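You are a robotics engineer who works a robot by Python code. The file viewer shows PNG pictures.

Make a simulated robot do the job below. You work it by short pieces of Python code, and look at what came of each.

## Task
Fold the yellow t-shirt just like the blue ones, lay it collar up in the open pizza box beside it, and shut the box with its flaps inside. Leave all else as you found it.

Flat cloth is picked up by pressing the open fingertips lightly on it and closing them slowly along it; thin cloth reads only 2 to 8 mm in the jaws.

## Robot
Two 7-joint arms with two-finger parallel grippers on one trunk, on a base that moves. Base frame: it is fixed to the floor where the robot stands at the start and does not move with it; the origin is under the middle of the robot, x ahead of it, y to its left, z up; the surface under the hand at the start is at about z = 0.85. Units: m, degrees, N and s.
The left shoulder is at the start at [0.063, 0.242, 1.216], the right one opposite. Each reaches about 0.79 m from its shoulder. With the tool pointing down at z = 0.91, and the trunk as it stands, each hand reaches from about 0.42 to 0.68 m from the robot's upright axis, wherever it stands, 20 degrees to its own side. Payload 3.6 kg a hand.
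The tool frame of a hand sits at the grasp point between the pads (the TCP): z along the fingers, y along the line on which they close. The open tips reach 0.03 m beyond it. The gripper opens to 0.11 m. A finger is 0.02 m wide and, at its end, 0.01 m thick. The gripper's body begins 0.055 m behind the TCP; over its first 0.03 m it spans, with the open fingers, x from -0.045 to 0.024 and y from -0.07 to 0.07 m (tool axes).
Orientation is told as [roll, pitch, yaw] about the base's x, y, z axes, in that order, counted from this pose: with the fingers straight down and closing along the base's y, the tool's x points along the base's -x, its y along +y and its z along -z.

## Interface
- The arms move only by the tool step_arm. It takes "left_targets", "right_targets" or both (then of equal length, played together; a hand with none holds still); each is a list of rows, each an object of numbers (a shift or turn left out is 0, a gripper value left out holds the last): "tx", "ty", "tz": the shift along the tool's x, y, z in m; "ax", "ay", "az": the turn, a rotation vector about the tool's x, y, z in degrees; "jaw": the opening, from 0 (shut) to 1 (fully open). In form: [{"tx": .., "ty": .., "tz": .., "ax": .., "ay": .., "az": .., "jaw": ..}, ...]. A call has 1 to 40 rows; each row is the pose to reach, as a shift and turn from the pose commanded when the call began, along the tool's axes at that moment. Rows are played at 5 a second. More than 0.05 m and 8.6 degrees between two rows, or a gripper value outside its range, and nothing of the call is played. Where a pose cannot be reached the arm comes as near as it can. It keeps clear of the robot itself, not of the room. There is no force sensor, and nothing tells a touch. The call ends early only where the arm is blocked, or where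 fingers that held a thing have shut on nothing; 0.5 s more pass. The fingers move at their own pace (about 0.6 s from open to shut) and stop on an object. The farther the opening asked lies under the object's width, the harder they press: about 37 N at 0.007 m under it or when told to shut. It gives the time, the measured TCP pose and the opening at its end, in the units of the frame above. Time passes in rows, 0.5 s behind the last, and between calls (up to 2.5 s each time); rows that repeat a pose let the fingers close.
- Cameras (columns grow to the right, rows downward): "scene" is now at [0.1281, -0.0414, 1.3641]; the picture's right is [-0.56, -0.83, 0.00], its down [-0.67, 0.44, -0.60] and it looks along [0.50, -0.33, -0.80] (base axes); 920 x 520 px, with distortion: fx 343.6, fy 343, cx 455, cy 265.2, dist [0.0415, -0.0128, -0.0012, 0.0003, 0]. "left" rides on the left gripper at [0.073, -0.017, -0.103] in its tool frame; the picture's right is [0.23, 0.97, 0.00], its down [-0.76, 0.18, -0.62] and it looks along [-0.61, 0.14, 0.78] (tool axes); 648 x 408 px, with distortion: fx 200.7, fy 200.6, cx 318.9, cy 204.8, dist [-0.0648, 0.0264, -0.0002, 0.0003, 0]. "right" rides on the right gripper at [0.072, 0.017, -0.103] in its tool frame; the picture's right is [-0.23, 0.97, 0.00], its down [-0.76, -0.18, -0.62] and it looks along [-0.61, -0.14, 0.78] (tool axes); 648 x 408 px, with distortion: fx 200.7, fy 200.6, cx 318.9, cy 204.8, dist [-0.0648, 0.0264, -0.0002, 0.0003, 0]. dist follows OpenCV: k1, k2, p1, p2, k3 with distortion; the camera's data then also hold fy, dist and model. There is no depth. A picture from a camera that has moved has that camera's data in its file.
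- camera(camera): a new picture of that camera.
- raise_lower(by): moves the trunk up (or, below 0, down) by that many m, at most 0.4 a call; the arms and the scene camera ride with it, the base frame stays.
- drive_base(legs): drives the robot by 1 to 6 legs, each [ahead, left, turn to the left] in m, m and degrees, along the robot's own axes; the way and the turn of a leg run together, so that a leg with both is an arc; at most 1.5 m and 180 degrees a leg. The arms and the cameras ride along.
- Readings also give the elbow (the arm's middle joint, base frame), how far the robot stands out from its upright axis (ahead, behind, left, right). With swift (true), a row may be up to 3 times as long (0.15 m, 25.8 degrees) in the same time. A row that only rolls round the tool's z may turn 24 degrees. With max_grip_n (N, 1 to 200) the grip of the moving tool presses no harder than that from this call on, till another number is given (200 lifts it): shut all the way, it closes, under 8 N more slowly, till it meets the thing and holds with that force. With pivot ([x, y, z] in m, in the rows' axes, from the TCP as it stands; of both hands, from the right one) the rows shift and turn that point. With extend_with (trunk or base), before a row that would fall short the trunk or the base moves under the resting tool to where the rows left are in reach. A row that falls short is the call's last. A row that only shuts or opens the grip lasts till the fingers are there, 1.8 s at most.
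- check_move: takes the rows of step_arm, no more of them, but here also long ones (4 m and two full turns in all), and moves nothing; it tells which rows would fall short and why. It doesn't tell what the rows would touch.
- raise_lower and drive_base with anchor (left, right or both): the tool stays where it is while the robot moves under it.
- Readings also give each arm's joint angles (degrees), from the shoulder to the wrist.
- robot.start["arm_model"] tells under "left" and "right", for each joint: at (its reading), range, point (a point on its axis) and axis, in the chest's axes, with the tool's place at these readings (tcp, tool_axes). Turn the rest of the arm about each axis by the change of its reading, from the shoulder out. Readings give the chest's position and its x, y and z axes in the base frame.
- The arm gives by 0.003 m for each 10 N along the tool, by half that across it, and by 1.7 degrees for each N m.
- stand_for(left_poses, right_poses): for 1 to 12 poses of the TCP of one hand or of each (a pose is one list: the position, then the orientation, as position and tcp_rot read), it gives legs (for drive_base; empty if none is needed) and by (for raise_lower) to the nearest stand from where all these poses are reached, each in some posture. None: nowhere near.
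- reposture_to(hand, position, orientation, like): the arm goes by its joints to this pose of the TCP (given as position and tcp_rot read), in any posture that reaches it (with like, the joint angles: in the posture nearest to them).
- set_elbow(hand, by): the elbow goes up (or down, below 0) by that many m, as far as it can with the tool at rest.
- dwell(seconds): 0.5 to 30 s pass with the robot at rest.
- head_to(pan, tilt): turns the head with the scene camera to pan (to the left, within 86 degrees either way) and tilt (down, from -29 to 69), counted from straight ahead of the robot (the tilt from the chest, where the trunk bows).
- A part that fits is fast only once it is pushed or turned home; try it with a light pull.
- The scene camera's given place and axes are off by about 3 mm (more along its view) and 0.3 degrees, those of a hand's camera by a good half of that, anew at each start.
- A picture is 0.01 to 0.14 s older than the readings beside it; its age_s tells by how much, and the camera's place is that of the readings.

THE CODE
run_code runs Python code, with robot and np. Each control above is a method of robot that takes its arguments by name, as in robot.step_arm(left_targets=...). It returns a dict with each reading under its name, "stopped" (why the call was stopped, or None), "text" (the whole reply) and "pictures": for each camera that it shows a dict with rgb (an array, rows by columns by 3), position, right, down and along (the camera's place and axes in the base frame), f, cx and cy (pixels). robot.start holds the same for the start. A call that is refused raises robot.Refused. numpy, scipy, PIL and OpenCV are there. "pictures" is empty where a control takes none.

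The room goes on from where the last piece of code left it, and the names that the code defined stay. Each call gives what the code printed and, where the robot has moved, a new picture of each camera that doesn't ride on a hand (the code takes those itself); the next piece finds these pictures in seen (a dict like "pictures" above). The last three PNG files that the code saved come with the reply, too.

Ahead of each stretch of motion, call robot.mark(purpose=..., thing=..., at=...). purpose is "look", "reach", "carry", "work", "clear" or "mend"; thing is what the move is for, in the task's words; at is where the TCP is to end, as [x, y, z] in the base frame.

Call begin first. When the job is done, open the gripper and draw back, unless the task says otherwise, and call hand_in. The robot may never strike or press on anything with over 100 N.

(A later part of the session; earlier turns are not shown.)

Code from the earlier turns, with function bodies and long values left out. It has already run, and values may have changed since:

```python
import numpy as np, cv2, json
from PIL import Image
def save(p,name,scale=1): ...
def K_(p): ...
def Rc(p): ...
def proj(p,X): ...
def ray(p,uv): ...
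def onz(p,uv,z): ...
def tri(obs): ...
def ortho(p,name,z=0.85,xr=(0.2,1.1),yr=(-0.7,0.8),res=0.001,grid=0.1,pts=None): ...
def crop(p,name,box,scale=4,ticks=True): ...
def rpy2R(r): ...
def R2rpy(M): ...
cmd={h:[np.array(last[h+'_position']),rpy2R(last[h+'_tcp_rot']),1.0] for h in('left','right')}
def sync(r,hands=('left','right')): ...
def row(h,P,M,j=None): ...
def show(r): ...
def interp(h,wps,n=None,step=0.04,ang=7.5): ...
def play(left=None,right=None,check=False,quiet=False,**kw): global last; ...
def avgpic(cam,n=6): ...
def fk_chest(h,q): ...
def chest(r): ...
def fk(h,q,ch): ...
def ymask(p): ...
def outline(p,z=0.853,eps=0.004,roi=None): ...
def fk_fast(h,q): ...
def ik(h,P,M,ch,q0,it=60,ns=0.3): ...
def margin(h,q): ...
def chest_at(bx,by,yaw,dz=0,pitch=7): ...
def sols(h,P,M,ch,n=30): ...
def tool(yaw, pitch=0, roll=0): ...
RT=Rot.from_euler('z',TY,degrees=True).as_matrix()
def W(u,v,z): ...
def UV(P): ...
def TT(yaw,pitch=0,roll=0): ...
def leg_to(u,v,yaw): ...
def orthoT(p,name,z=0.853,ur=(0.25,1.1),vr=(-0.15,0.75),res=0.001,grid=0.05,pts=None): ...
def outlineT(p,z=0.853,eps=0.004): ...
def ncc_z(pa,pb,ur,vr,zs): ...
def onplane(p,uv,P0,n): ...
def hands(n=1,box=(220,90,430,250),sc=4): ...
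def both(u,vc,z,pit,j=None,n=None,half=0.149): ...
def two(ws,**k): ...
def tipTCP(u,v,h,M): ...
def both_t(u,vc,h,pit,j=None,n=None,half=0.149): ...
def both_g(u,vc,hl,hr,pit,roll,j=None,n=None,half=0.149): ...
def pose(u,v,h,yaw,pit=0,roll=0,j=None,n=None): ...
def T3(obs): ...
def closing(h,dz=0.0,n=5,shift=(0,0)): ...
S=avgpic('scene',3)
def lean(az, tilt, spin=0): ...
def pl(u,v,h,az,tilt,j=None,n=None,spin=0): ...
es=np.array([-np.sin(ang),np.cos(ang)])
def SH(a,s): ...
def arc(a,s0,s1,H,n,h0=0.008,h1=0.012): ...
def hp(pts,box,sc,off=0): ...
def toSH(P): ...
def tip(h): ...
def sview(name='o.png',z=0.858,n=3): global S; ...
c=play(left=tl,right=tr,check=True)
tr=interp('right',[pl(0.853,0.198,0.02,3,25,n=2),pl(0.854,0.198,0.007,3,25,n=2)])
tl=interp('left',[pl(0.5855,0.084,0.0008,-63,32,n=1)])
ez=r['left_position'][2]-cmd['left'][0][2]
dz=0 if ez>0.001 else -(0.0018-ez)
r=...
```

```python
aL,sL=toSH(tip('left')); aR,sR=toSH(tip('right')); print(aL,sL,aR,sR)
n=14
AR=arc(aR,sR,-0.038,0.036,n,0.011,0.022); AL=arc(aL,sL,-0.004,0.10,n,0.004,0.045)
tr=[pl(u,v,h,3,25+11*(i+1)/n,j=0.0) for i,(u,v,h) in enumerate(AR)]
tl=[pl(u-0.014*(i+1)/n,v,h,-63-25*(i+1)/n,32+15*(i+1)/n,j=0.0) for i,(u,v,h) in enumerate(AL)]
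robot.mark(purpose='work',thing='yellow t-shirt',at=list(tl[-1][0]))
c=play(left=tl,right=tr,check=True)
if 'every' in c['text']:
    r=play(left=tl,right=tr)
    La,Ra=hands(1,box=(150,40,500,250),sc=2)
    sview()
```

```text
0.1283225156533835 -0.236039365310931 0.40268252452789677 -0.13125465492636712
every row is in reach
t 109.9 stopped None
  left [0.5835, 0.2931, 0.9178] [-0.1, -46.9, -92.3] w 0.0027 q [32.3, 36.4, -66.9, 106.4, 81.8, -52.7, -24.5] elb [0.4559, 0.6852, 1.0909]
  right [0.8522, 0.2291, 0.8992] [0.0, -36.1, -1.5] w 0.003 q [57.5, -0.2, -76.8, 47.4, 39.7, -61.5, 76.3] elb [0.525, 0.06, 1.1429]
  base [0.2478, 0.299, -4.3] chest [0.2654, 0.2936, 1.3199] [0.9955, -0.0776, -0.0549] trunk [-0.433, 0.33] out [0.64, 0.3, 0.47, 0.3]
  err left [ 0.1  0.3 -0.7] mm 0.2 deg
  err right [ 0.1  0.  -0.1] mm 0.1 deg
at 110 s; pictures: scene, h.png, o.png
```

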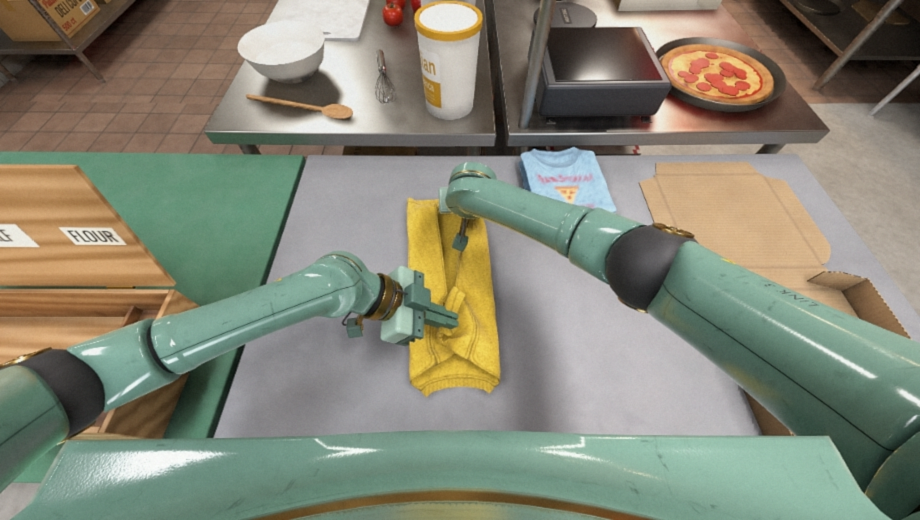

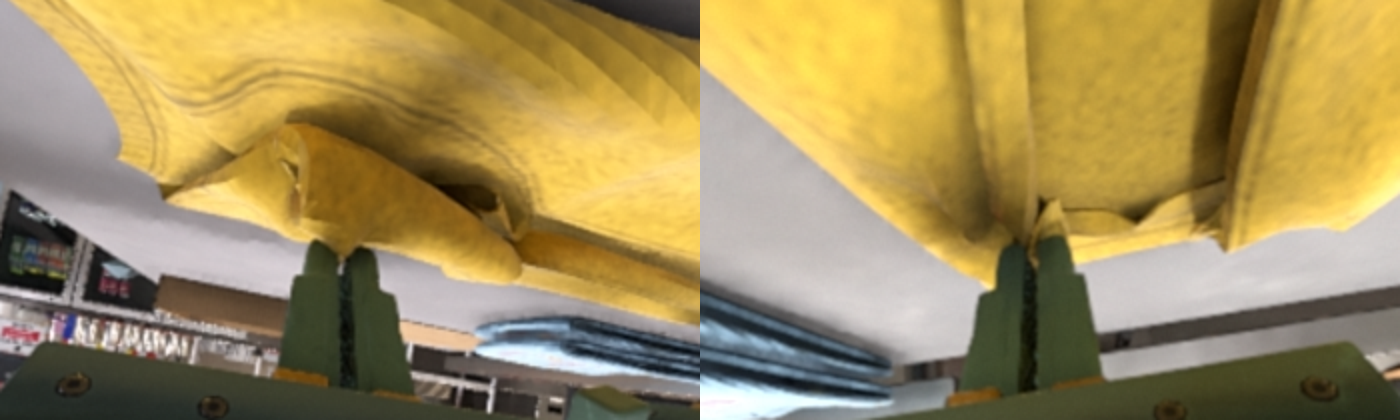

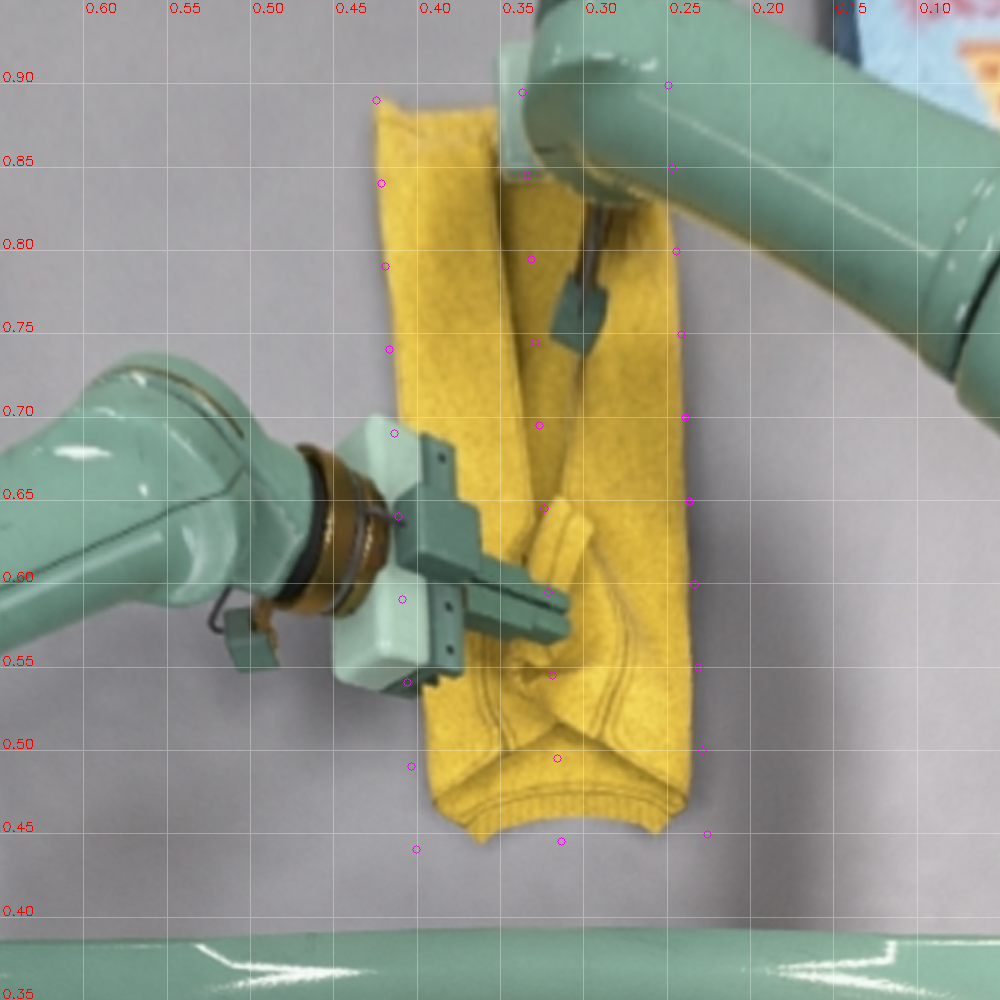

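```python
tl=interp('left',[pl(*SH(0.112,-0.03),0.085,-88,46,n=2),pl(*SH(0.108,-0.075),0.118,-88,45,n=2),pl(*SH(0.105,-0.105),0.118,-88,45,n=1),pl(*SH(0.103,-0.065),0.115,-90,46,n=2),pl(*SH(0.102,-0.025),0.088,-92,47,n=2),pl(*SH(0.102,0.002),0.05,-94,47,n=2)])
robot.mark(purpose='work',thing='yellow t-shirt',at=list(tl[-1][0]))
c=play(left=tl,check=True)
if 'every' in c['text']:
    r=play(left=tl)
    La,Ra=hands(1,box=(150,40,500,250),sc=2)
    sview()
```

```text
every row is in reach
t 112.5 stopped None
  left [0.5736, 0.2983, 0.9224] [0.0, -47.1, -98.5] w 0.0027 q [33.9, 37.4, -67.7, 106.7, 88.9, -55.7, -31.1] elb [0.4609, 0.6888, 1.0971]
  right [0.8523, 0.2293, 0.8993] [0.0, -36.1, -1.5] w 0.003 q [57.6, -0.1, -76.7, 47.7, 39.8, -61.7, 76.4] elb [0.5252, 0.0599, 1.1419]
  base [0.2478, 0.299, -4.3] chest [0.2656, 0.2936, 1.3191] [0.9955, -0.0776, -0.0553] trunk [-0.433, 0.33] out [0.64, 0.3, 0.48, 0.3]
  err left [ 0.2  0.2 -1.1] mm 0.1 deg
at 113 s; pictures: scene, h.png, o.png
```

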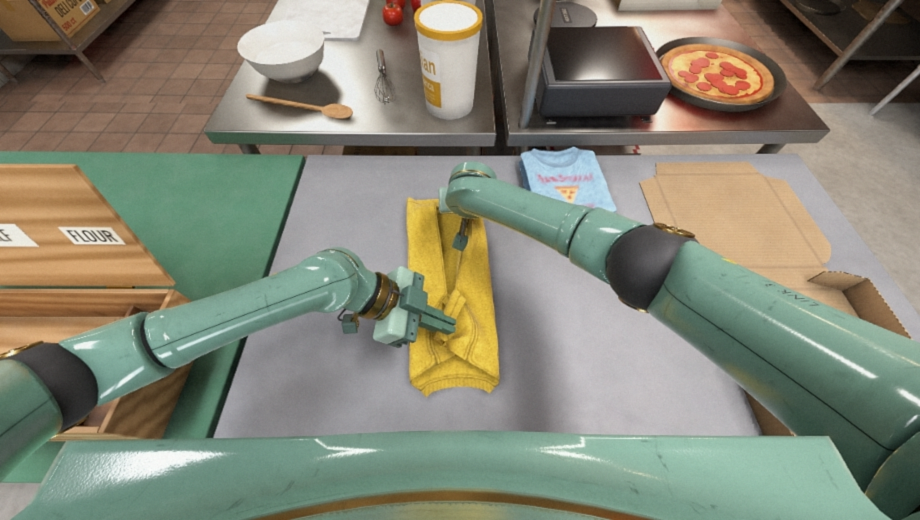

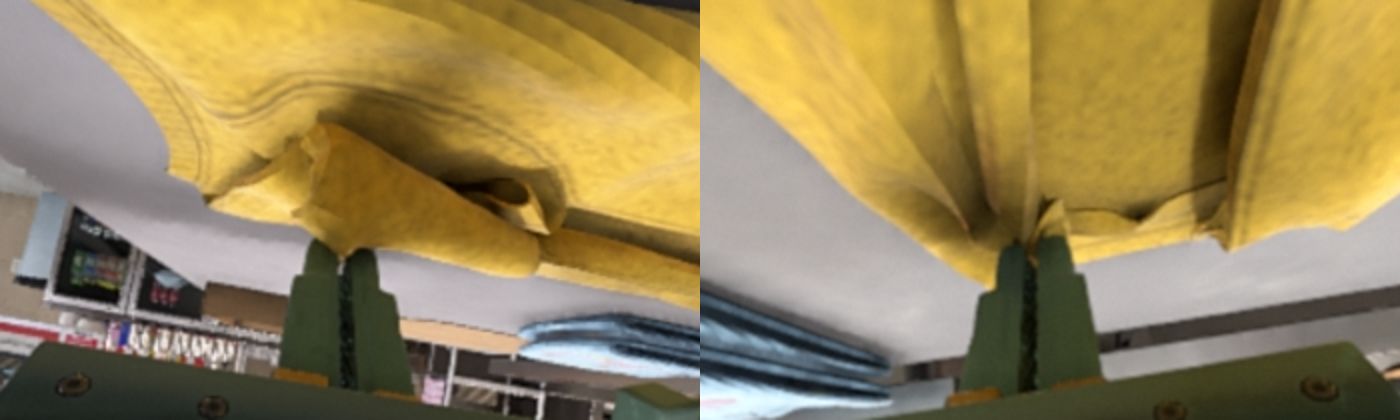

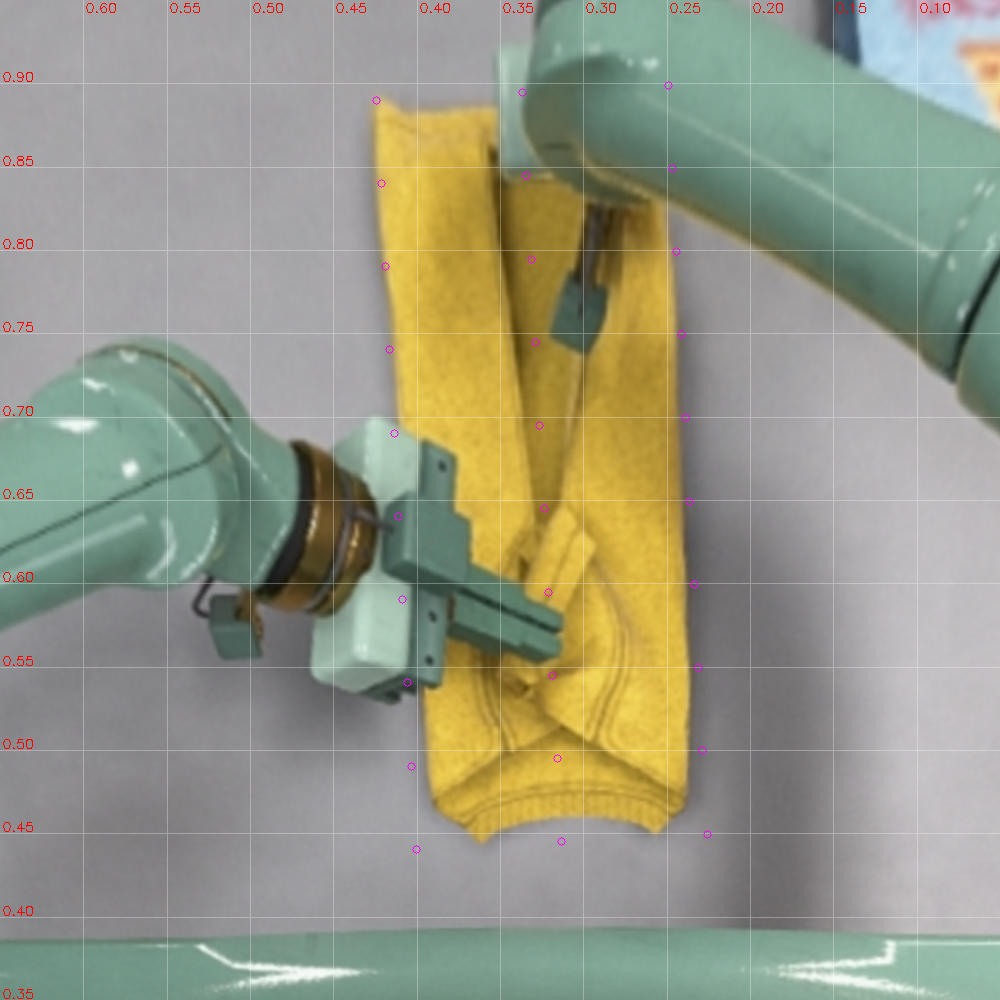

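```python
tl=interp('left',[pl(*SH(0.104,0.018),0.045,-94,47,n=2),pl(*SH(0.105,0.023),0.042,-94,47,j=0.16,n=1),pl(*SH(0.108,0.045),0.028,-94,46,j=0.2,n=2),pl(*SH(0.112,0.085),0.024,-94,44,n=2),pl(*SH(0.105,0.125),0.06,-85,36,n=2)])
tr=interp('right',[pl(*SH(aR,-0.038),0.022,3,36,n=2),pl(*SH(aR,-0.034),0.023,3,36,j=0.15,n=1),pl(*SH(aR,-0.015),0.024,3,36,j=0.22,n=2),pl(*SH(aR,-0.004),0.036,3,36,n=2),pl(*SH(aR-0.015,-0.01),0.07,3,34,n=2)])
robot.mark(purpose='clear',thing='yellow t-shirt',at=list(tl[-1][0]))
c=play(left=tl,right=tr,check=True)
if 'every' in c['text']:
    r=play(left=tl,right=tr)
    La,Ra=hands(1,box=(150,20,500,250),sc=2)
    sview()
```

```text
every row is in reach
t 114.9 stopped None
  left [0.5769, 0.4165, 0.9363] [0.2, -36.0, -89.4] w 0.0216 q [32.8, 56.5, -65.4, 119.4, 84.5, -57.6, -19.1] elb [0.429, 0.77, 1.155]
  right [0.8396, 0.2575, 0.9473] [0.1, -34.1, -1.5] w 0.024 q [59.7, 0.4, -74.4, 58.0, 46.1, -75.9, 81.4] elb [0.5321, 0.056, 1.153]
  base [0.2478, 0.299, -4.3] chest [0.266, 0.2936, 1.3189] [0.9954, -0.0776, -0.0558] trunk [-0.433, 0.33] out [0.62, 0.3, 0.56, 0.3]
  err left [ 0.6 -0.5 -1. ] mm 0.3 deg
  err right [ 0.9  0.1 -0.6] mm 0.1 deg
at 115 s; pictures: scene, h.png, o.png
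```

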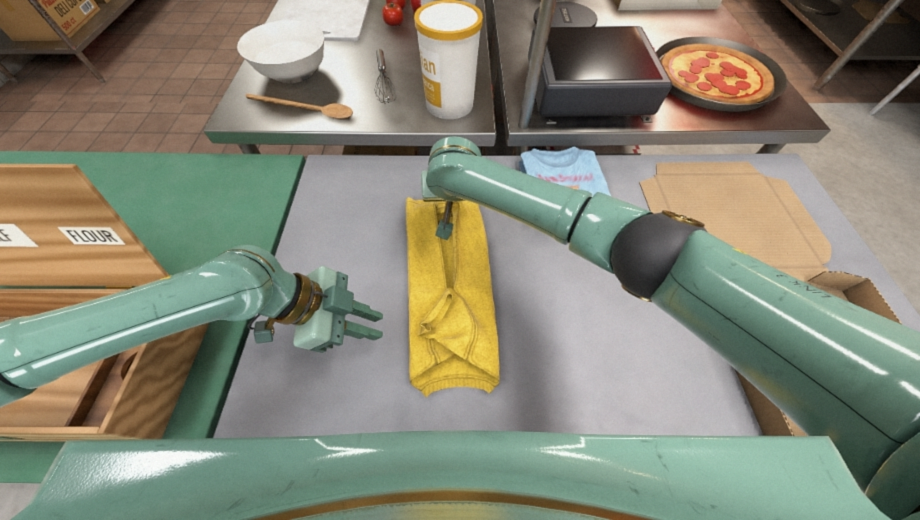

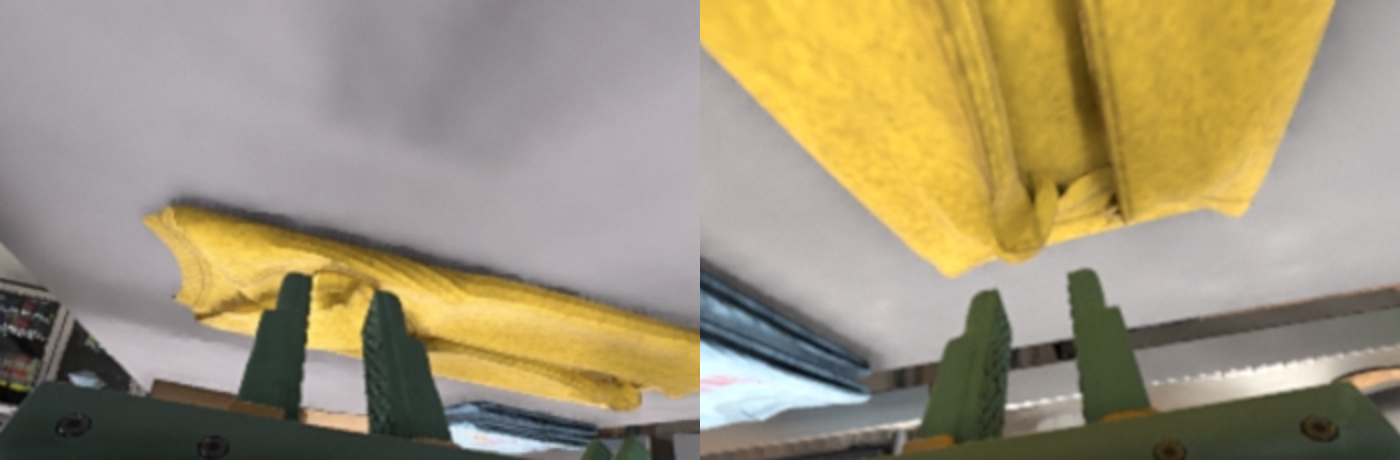

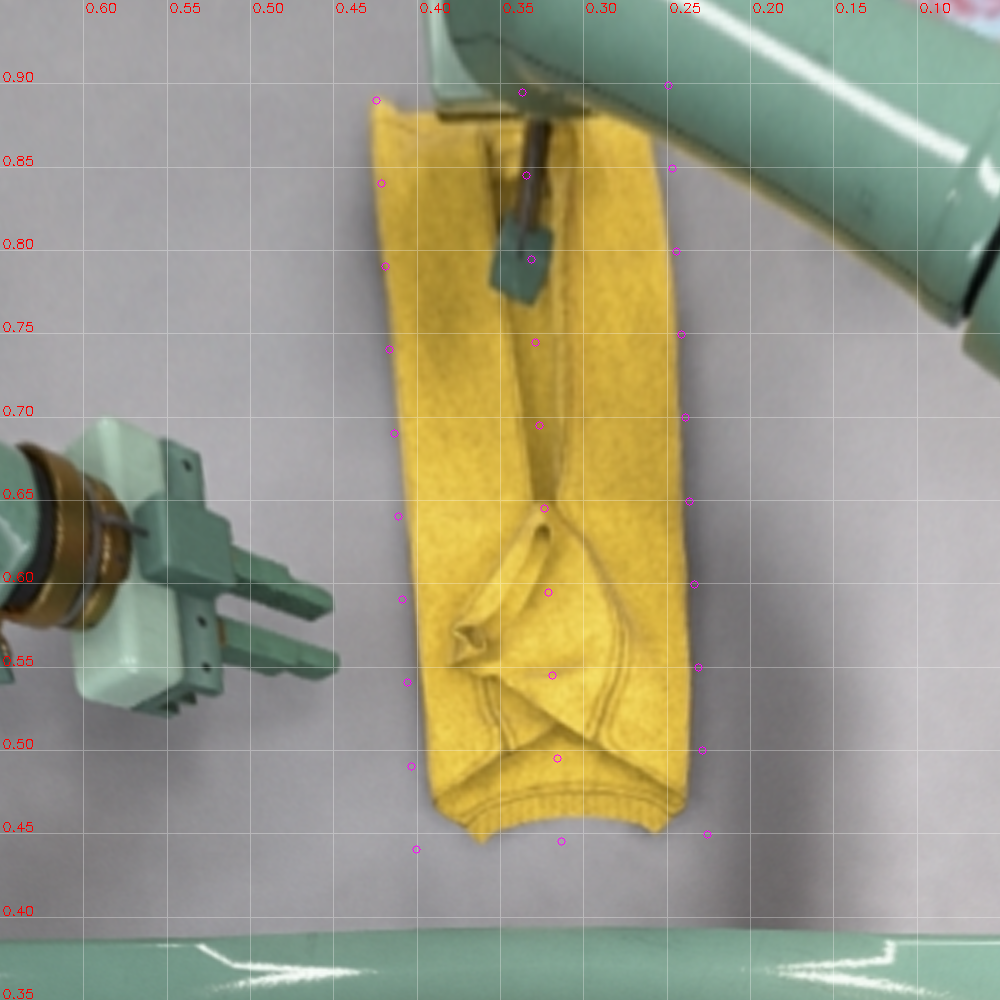

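```python
def arcA(s,a0,a1,H,n,h0,h1):
    out=[]
    for i in range(1,n+1):
        t=np.pi*i/n; t=0.5*t+0.5*np.pi*(1-np.cos(t))/2*0+0.5*t
        a=(a0+a1)/2+(a0-a1)/2*np.cos(t); out.append((*SH(a,s),h0+(h1-h0)*i/n+H*np.sin(t)))
    return out
for az,t0,azE,t1 in ((45,38,45,30),(45,38,60,30),(45,38,30,35),(55,40,55,35)):
    n=18
    tl=interp('left',[pl(*SH(0.425,0.06),0.03,-az,t0,j=0.22,n=9),pl(*SH(0.425,0.06),0.005,-az,t0,n=1)])+[pl(u,v,h,-(az+(azE-az)*(i+1)/n),t0+(t1-t0)*(i+1)/n) for i,(u,v,h) in enumerate(arcA(0.06,0.425,0.04,0.13,n,0.005,0.025))]
    tr=interp('right',[pl(*SH(0.425,-0.055),0.035,az,t0,j=0.22,n=9),pl(*SH(0.425,-0.055),0.01,az,t0,n=1)])+[pl(u,v,h,(az+(azE-az)*(i+1)/n),t0+(t1-t0)*(i+1)/n) for i,(u,v,h) in enumerate(arcA(-0.055,0.425,0.04,0.13,n,0.01,0.03))]
    print(az,t0,azE,t1,end=' '); c=play(left=tl,right=tr,check=True)
```

```text
45 38 45 30 every row is in reach
45 38 60 30 every row is in reach
45 38 30 35 left hand would fall short: row 26, 27 (row 26: the arm would meet the robot's body; short by 0.011 m and 0.0 degrees; another posture of the arm reaches the last pose; with extend_with the robot looks for a place from which the rows are in reach)
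55 40 55 35 right hand would fall short: row 10 (row 10: the arm is stretched; short by 0.012 m and 0.0 degrees; another posture of the arm reaches the last pose; with extend_with the robot looks for a place from which the rows are in reach)
at 115 s; pictures: scene
```

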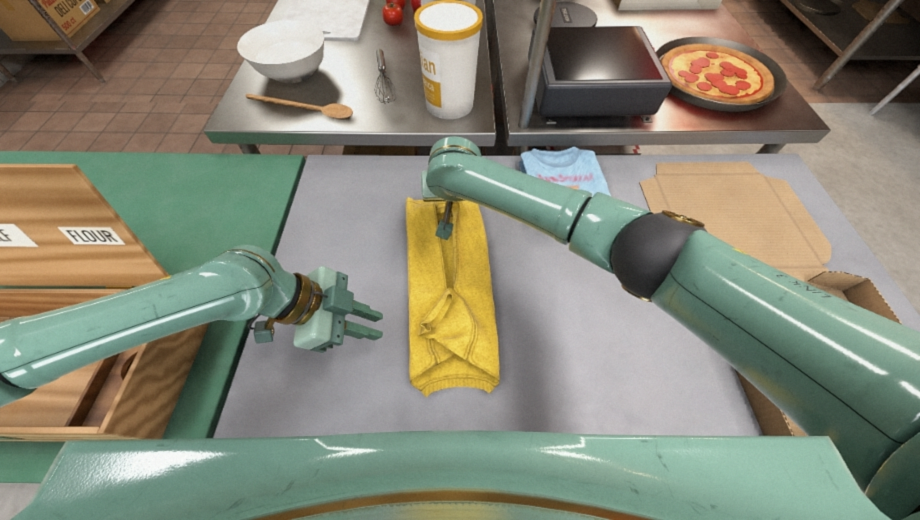

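```python
tl=interp('left',[pl(*SH(0.28,0.11),0.07,-65,37,j=0.25,n=5),pl(*SH(0.42,0.062),0.035,-45,38,n=5)])
tr=interp('right',[pl(*SH(0.40,-0.045),0.065,22,36,j=0.25,n=4),pl(*SH(0.42,-0.058),0.04,45,38,n=5)])
robot.mark(purpose='reach',thing='yellow t-shirt',at=list(tl[-1][0]))
c=play(left=tl,right=tr,check=True)
if 'every' in c['text']:
    r=play(left=tl,right=tr)
    La=avgpic('left',3); Ra=avgpic('right',3)
    a=orthoT(La,None,z=0.857,ur=(0.78,0.92),vr=(0.30,0.46),res=0.0002,grid=0.02)
    b=orthoT(Ra,None,z=0.863,ur=(0.78,0.92),vr=(0.22,0.38),res=0.0002,grid=0.02)
    Image.fromarray(np.hstack([a[:690],b[:690]])).save('o2.png')
    La,Ra=hands(1,box=(200,70,450,230),sc=3)
    sview()
```

```text
every row is in reach
t 117.6 stopped None
  left [0.8782, 0.3419, 0.9104] [-0.2, -38.1, -49.4] w 0.0276 q [54.2, 14.2, -59.3, 49.4, 77.5, -49.6, -10.8] elb [0.556, 0.5661, 1.1348]
  right [0.873, 0.1965, 0.9157] [0.2, -38.3, 40.3] w 0.027 q [60.5, 9.0, -72.4, 43.3, 82.3, -43.4, -7.0] elb [0.5321, 0.0091, 1.1571]
  base [0.2477, 0.299, -4.3] chest [0.2659, 0.2937, 1.3189] [0.9954, -0.0775, -0.0557] trunk [-0.433, 0.33] out [0.67, 0.3, 0.37, 0.34]
  err left [ 0.5 -0.2 -1.2] mm 0.2 deg
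  err right [ 0.5  0.3 -0.9] mm 0.3 deg
at 118 s; pictures: scene, o2.png, h.png, o.png
```

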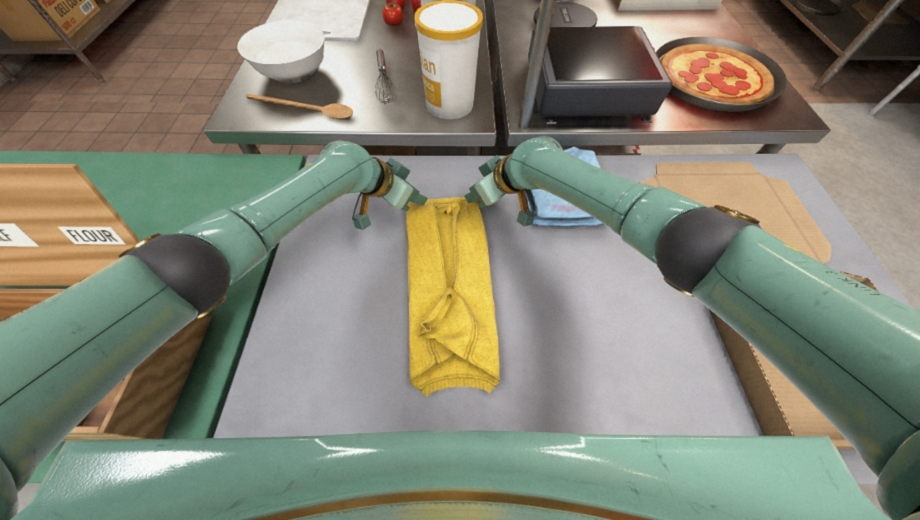

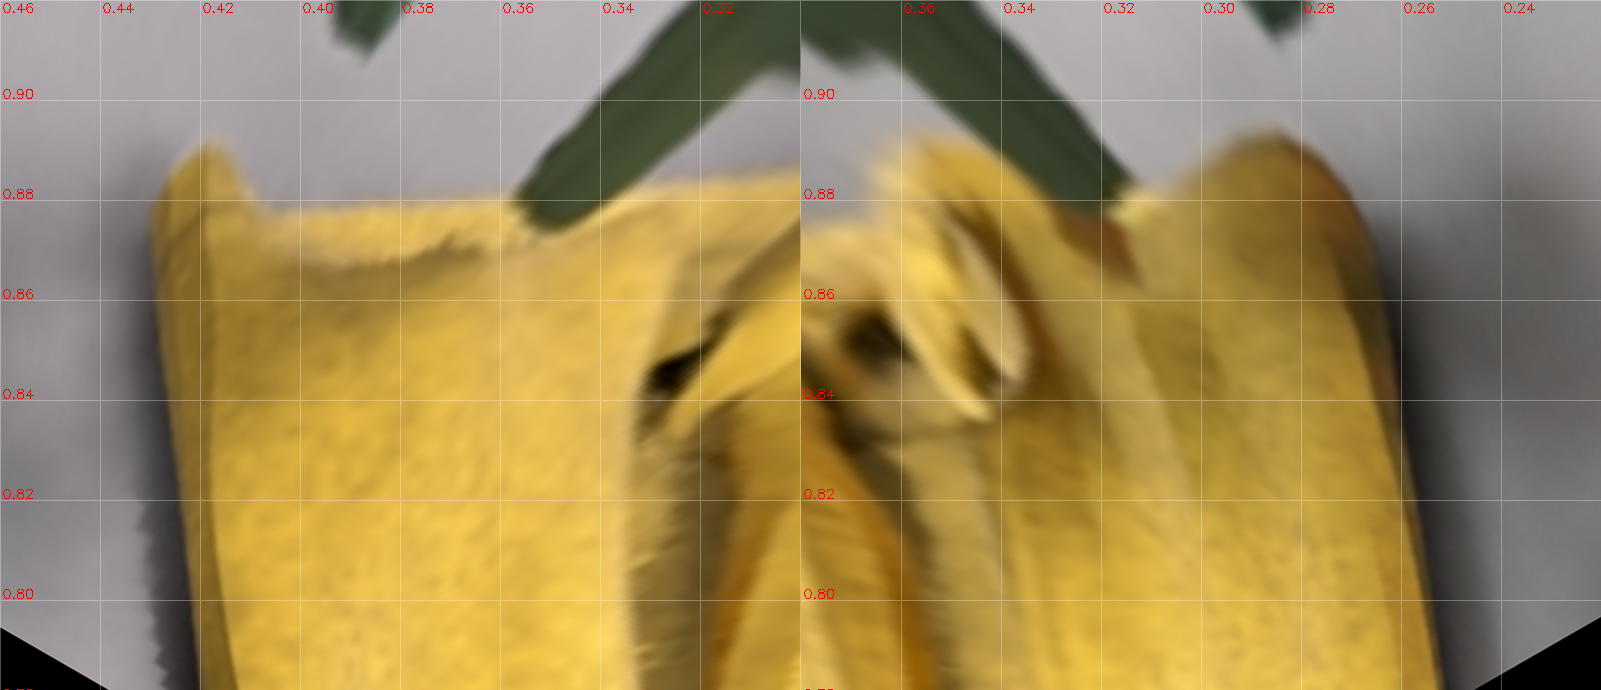

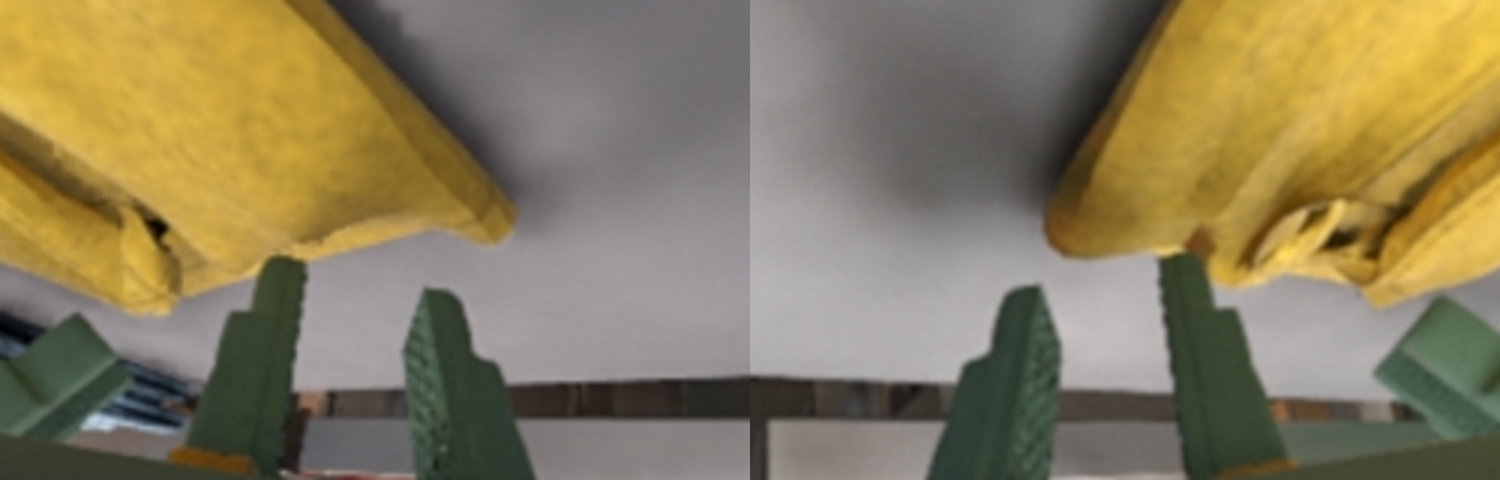

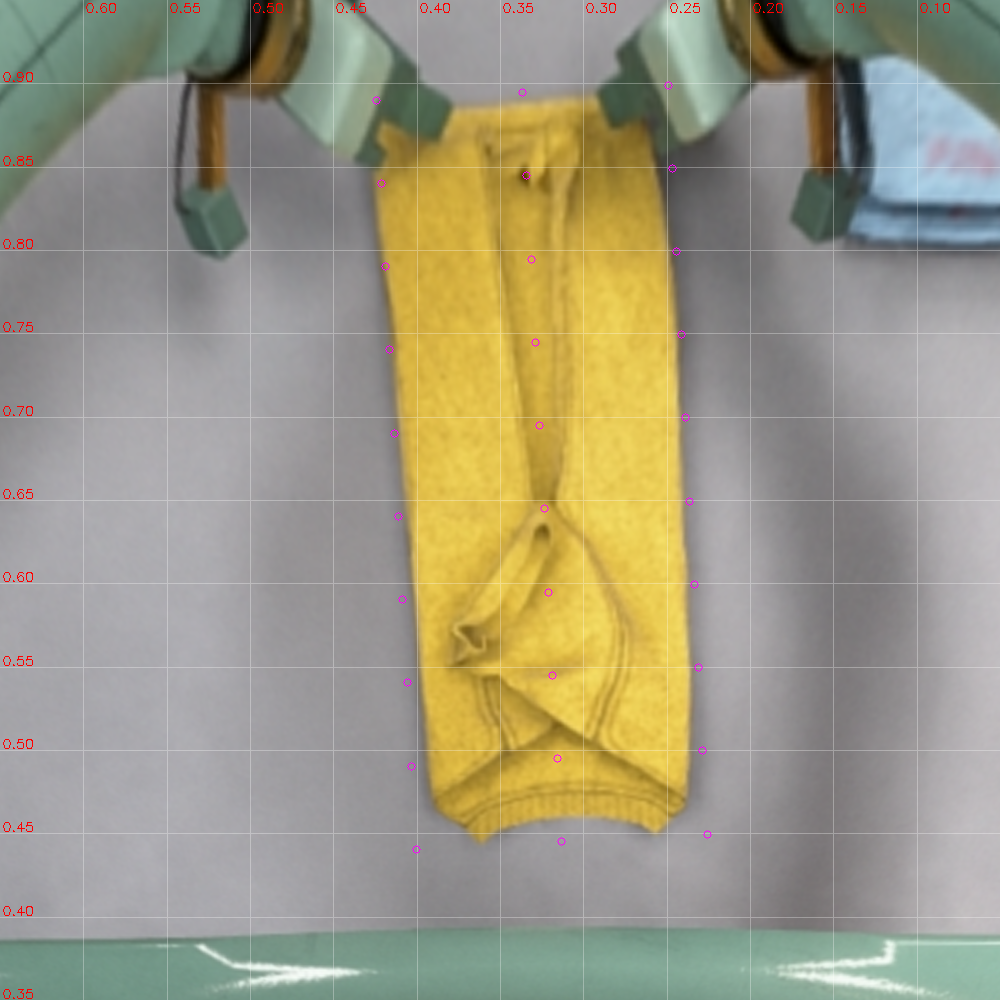

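```python
tl=interp('left',[pl(0.866,0.402,0.024,-45,38,j=0.275,n=1),pl(0.867,0.401,0.0045,-45,38,n=3)])
tr=interp('right',[pl(0.868,0.285,0.03,45,38,j=0.275,n=1),pl(0.870,0.288,0.010,45,38,n=3)])
robot.mark(purpose='reach',thing='yellow t-shirt',at=list(tl[-1][0]))
c=play(left=tl,right=tr,check=True)
if 'every' in c['text']:
    r=play(left=tl,right=tr)
    La,Ra=hands(1,box=(220,90,420,230),sc=4)
```

```text
every row is in reach
t 118.9 stopped None
  left [0.8839, 0.3451, 0.8857] [-0.3, -38.4, -49.2] w 0.0306 q [54.4, 9.2, -56.8, 36.9, 81.6, -45.7, -23.2] elb [0.558, 0.5389, 1.1361]
  right [0.8761, 0.2066, 0.8913] [0.5, -38.7, 40.1] w 0.03 q [59.6, 1.0, -68.2, 27.8, 87.3, -39.8, -21.6] elb [0.533, 0.0519, 1.1549]
  base [0.2477, 0.299, -4.3] chest [0.2635, 0.2935, 1.3193] [0.9955, -0.0777, -0.0535] trunk [-0.433, 0.33] out [0.67, 0.3, 0.34, 0.3]
  err left [ 0.1 -0.7  4.6] mm 0.5 deg
  err right [ 0.2 -0.3  4.7] mm 0.8 deg
at 119 s; pictures: scene, h.png
```

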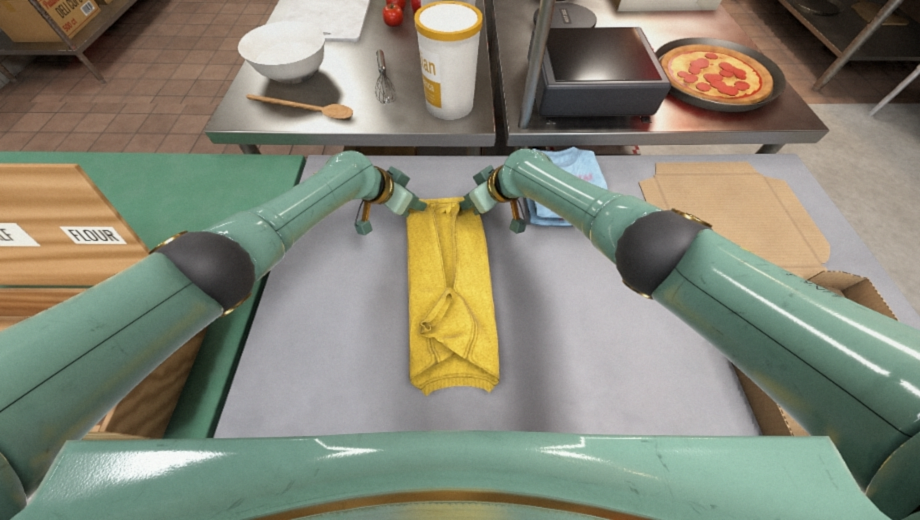

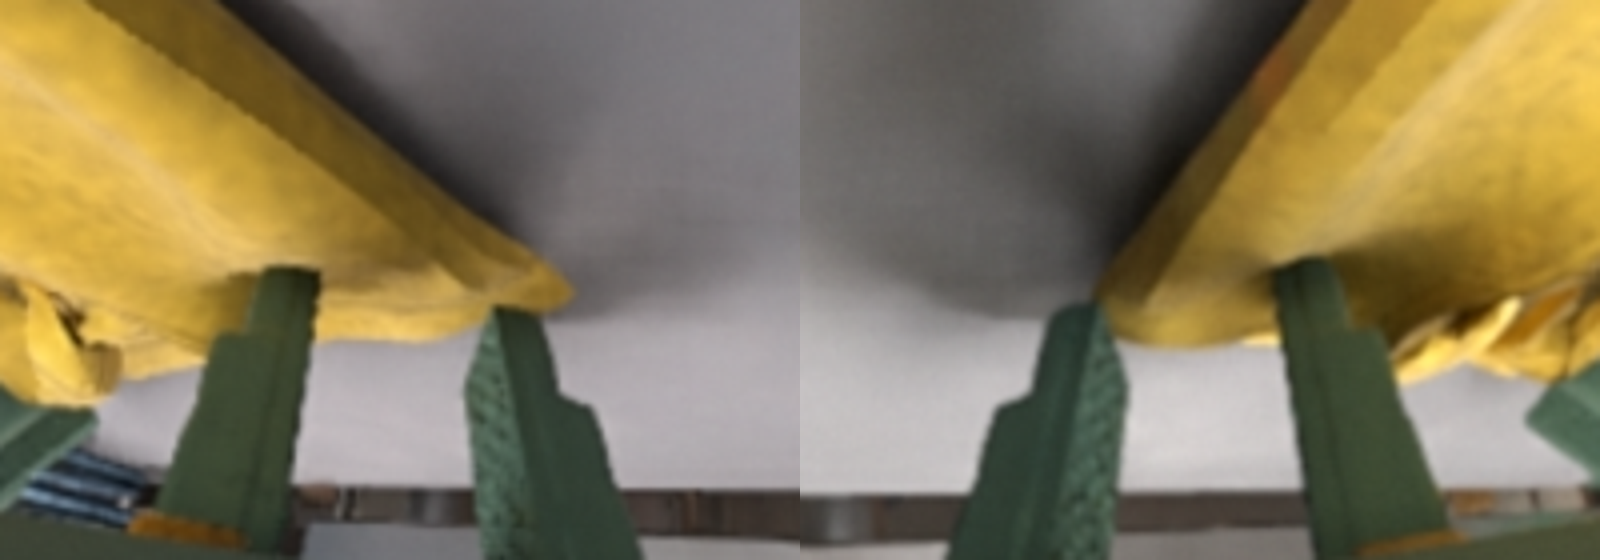

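```python
robot.mark(purpose='work',thing='yellow t-shirt',at=list(cmd['left'][0]))
r=play(left=closing('left',0.002,5,shift=(-0.003,-0.003)),right=closing('right',0.002,5,shift=(-0.004,0.004)))
aL,sL=toSH(tip('left')); aR,sR=toSH(tip('right')); print(aL,sL,aR,sR)
n=18
aE=0.052
AL=arcA(sL,aL,aE,0.14,n,0.008,0.034); AR=arcA(sR,aR,aE,0.14,n,0.013,0.04)
def sm(x): return x*x*(3-2*x)
TL=[pl(u,v,h,-(45+45*sm((i+1)/n)),38-13*(i+1)/n,j=0.0) for i,(u,v,h) in enumerate(AL)]
TR=[pl(u,v,h,(45+45*sm((i+1)/n)),38-13*(i+1)/n,j=0.0) for i,(u,v,h) in enumerate(AR)]
c=play(left=TL,right=TR,check=True)
if 'every' in c['text']:
    r=play(left=TL[:3],right=TR[:3])
    La,Ra=hands(1,box=(150,40,500,250),sc=2)
```

```text
t 120.0 stopped None
  left [0.8811, 0.3425, 0.8845] [0.0, -38.2, -49.4] w 0.0021 q [53.9, 9.9, -57.5, 39.3, 80.0, -45.7, -20.6] elb [0.5569, 0.5432, 1.133]
  right [0.8736, 0.2111, 0.8915] [0.0, -38.5, 40.5] w 0.0021 q [59.3, 2.3, -70.0, 31.7, 84.6, -39.8, -16.9] elb [0.532, 0.045, 1.1518]
  base [0.2478, 0.299, -4.3] chest [0.2649, 0.2934, 1.3188] [0.9955, -0.0775, -0.0549] trunk [-0.433, 0.33] out [0.66, 0.3, 0.34, 0.31]
  err left [ 0.5 -0.5  1.4] mm 0.2 deg
  err right [ 1.4 -0.1  2.9] mm 0.5 deg
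0.42287433134281655 0.06295474478834534 0.41932397905057367 -0.04300465780812547
every row is in reach
t 121.0 stopped None
  left [0.8569, 0.344, 0.9582] [-0.1, -35.6, -52.7] w 0.0021 q [55.3, 20.7, -60.0, 65.2, 78.1, -61.2, 0.8] elb [0.5558, 0.6001, 1.146]
  right [0.8489, 0.2116, 0.9637] [0.0, -35.6, 43.8] w 0.0021 q [64.8, 15.5, -77.4, 60.8, 81.0, -52.6, 8.5] elb [0.535, -0.0261, 1.178]
  base [0.2477, 0.299, -4.3] chest [0.2657, 0.2937, 1.3198] [0.9955, -0.0776, -0.0553] trunk [-0.433, 0.33] out [0.64, 0.3, 0.4, 0.37]
  err left [-0.2  0.4 -1.5] mm 0.3 deg
  err right [-0.1 -0.  -1.1] mm 0.2 deg
at 121 s; pictures: scene, h.png
```

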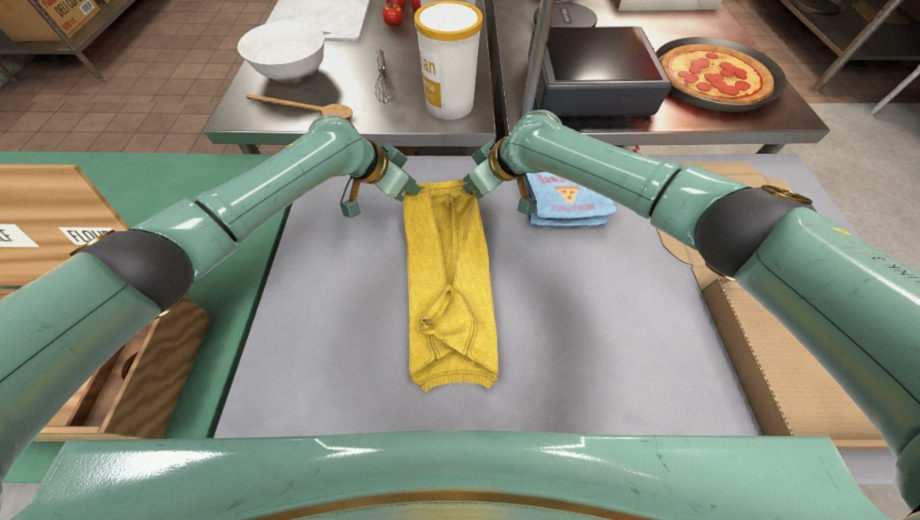

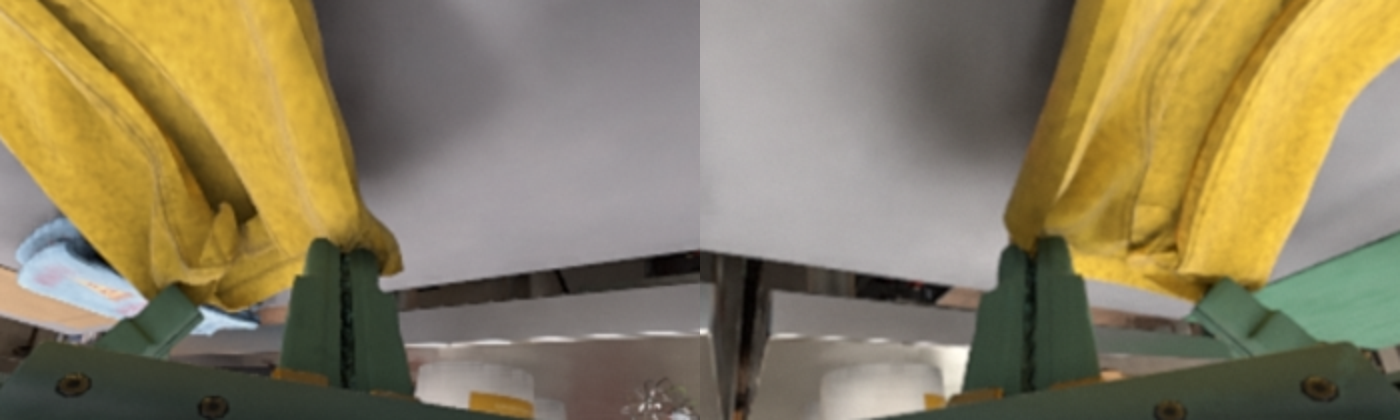

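```python
m=len(TL)-3
sh=lambda i:RT@np.r_[es*(-0.008)*(i+1)/m,0]
tl=[(P+sh(i),M,j) for i,(P,M,j) in enumerate(TL[3:])]; tr=[(P+sh(i),M,j) for i,(P,M,j) in enumerate(TR[3:])]
robot.mark(purpose='work',thing='yellow t-shirt',at=list(tl[-1][0]))
r=play(left=tl,right=tr)
La,Ra=hands(1,box=(100,40,550,260),sc=2)
sview(z=0.865)
```

```text
t 124.5 stopped None
  left [0.5231, 0.3433, 0.9128] [-0.1, -25.0, -94.6] w 0.0021 q [37.1, 41.0, -77.4, 121.9, 69.7, -76.5, 6.3] elb [0.465, 0.7041, 1.1118]
  right [0.5177, 0.2116, 0.9192] [0.0, -25.2, 85.6] w 0.0021 q [52.2, 40.6, -93.1, 121.7, 68.4, -67.0, 12.3] elb [0.4439, -0.1441, 1.1499]
  base [0.2478, 0.299, -4.3] chest [0.2655, 0.2937, 1.32] [0.9955, -0.0776, -0.055] trunk [-0.433, 0.33] out [0.34, 0.3, 0.49, 0.49]
  err left [ 0.5 -0.  -1.4] mm 0.2 deg
  err right [-0.1 -0.5 -1. ] mm 0.2 deg
at 125 s; pictures: scene, h.png, o.png
```

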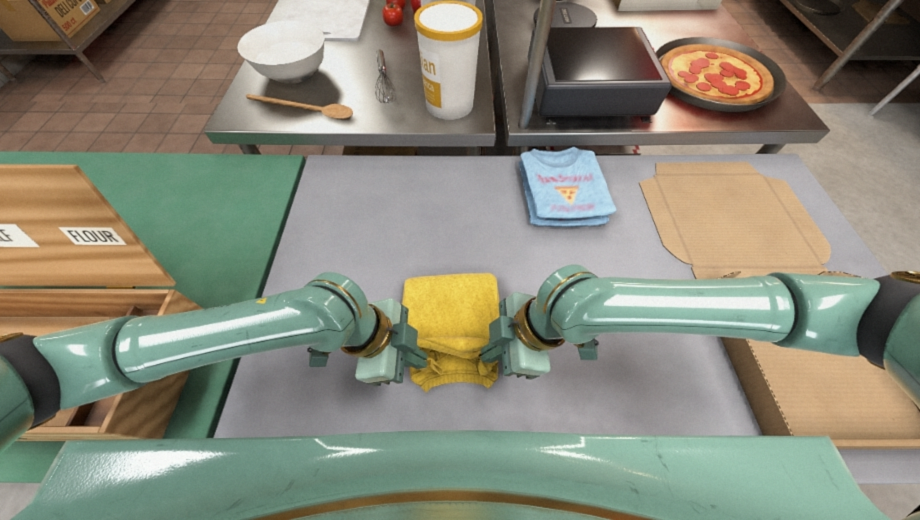

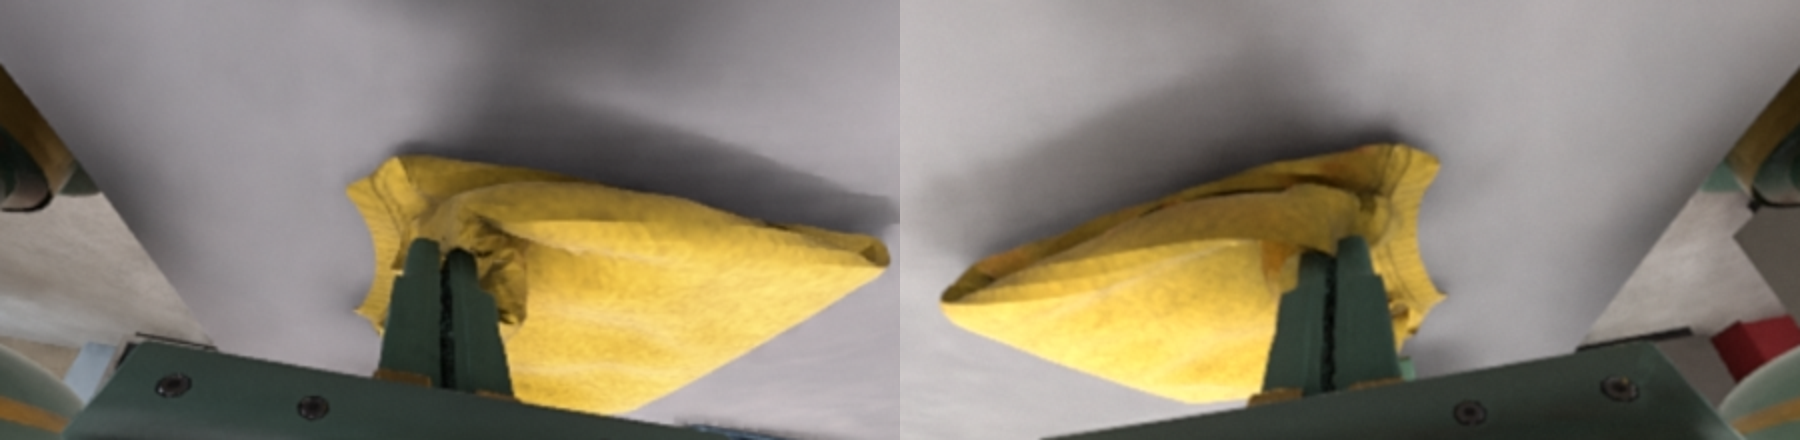

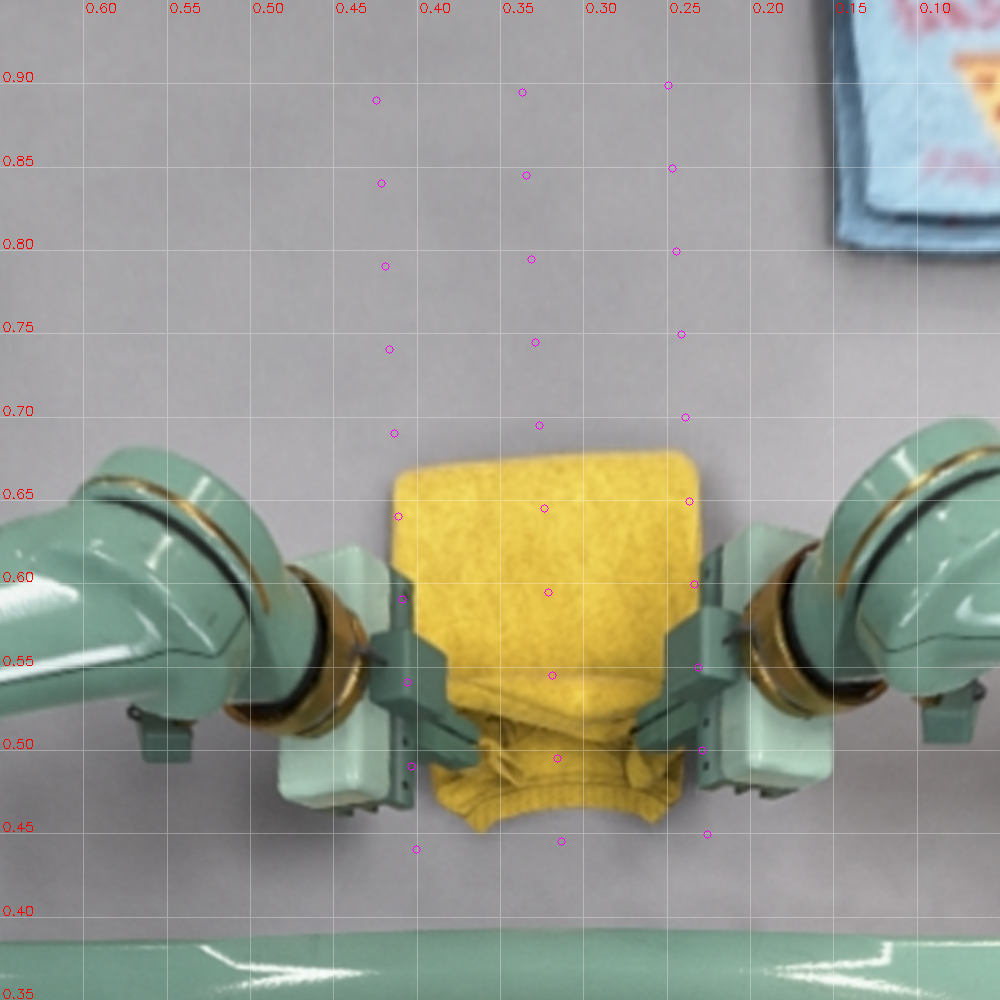

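```python
crop(S,'c.png',(390,310,520,400),10)
crop(La,'l.png',(250,90,420,240),6); crop(Ra,'r.png',(230,90,400,240),6)
```

```text
at 125 s; pictures: c.png, l.png, r.png
```

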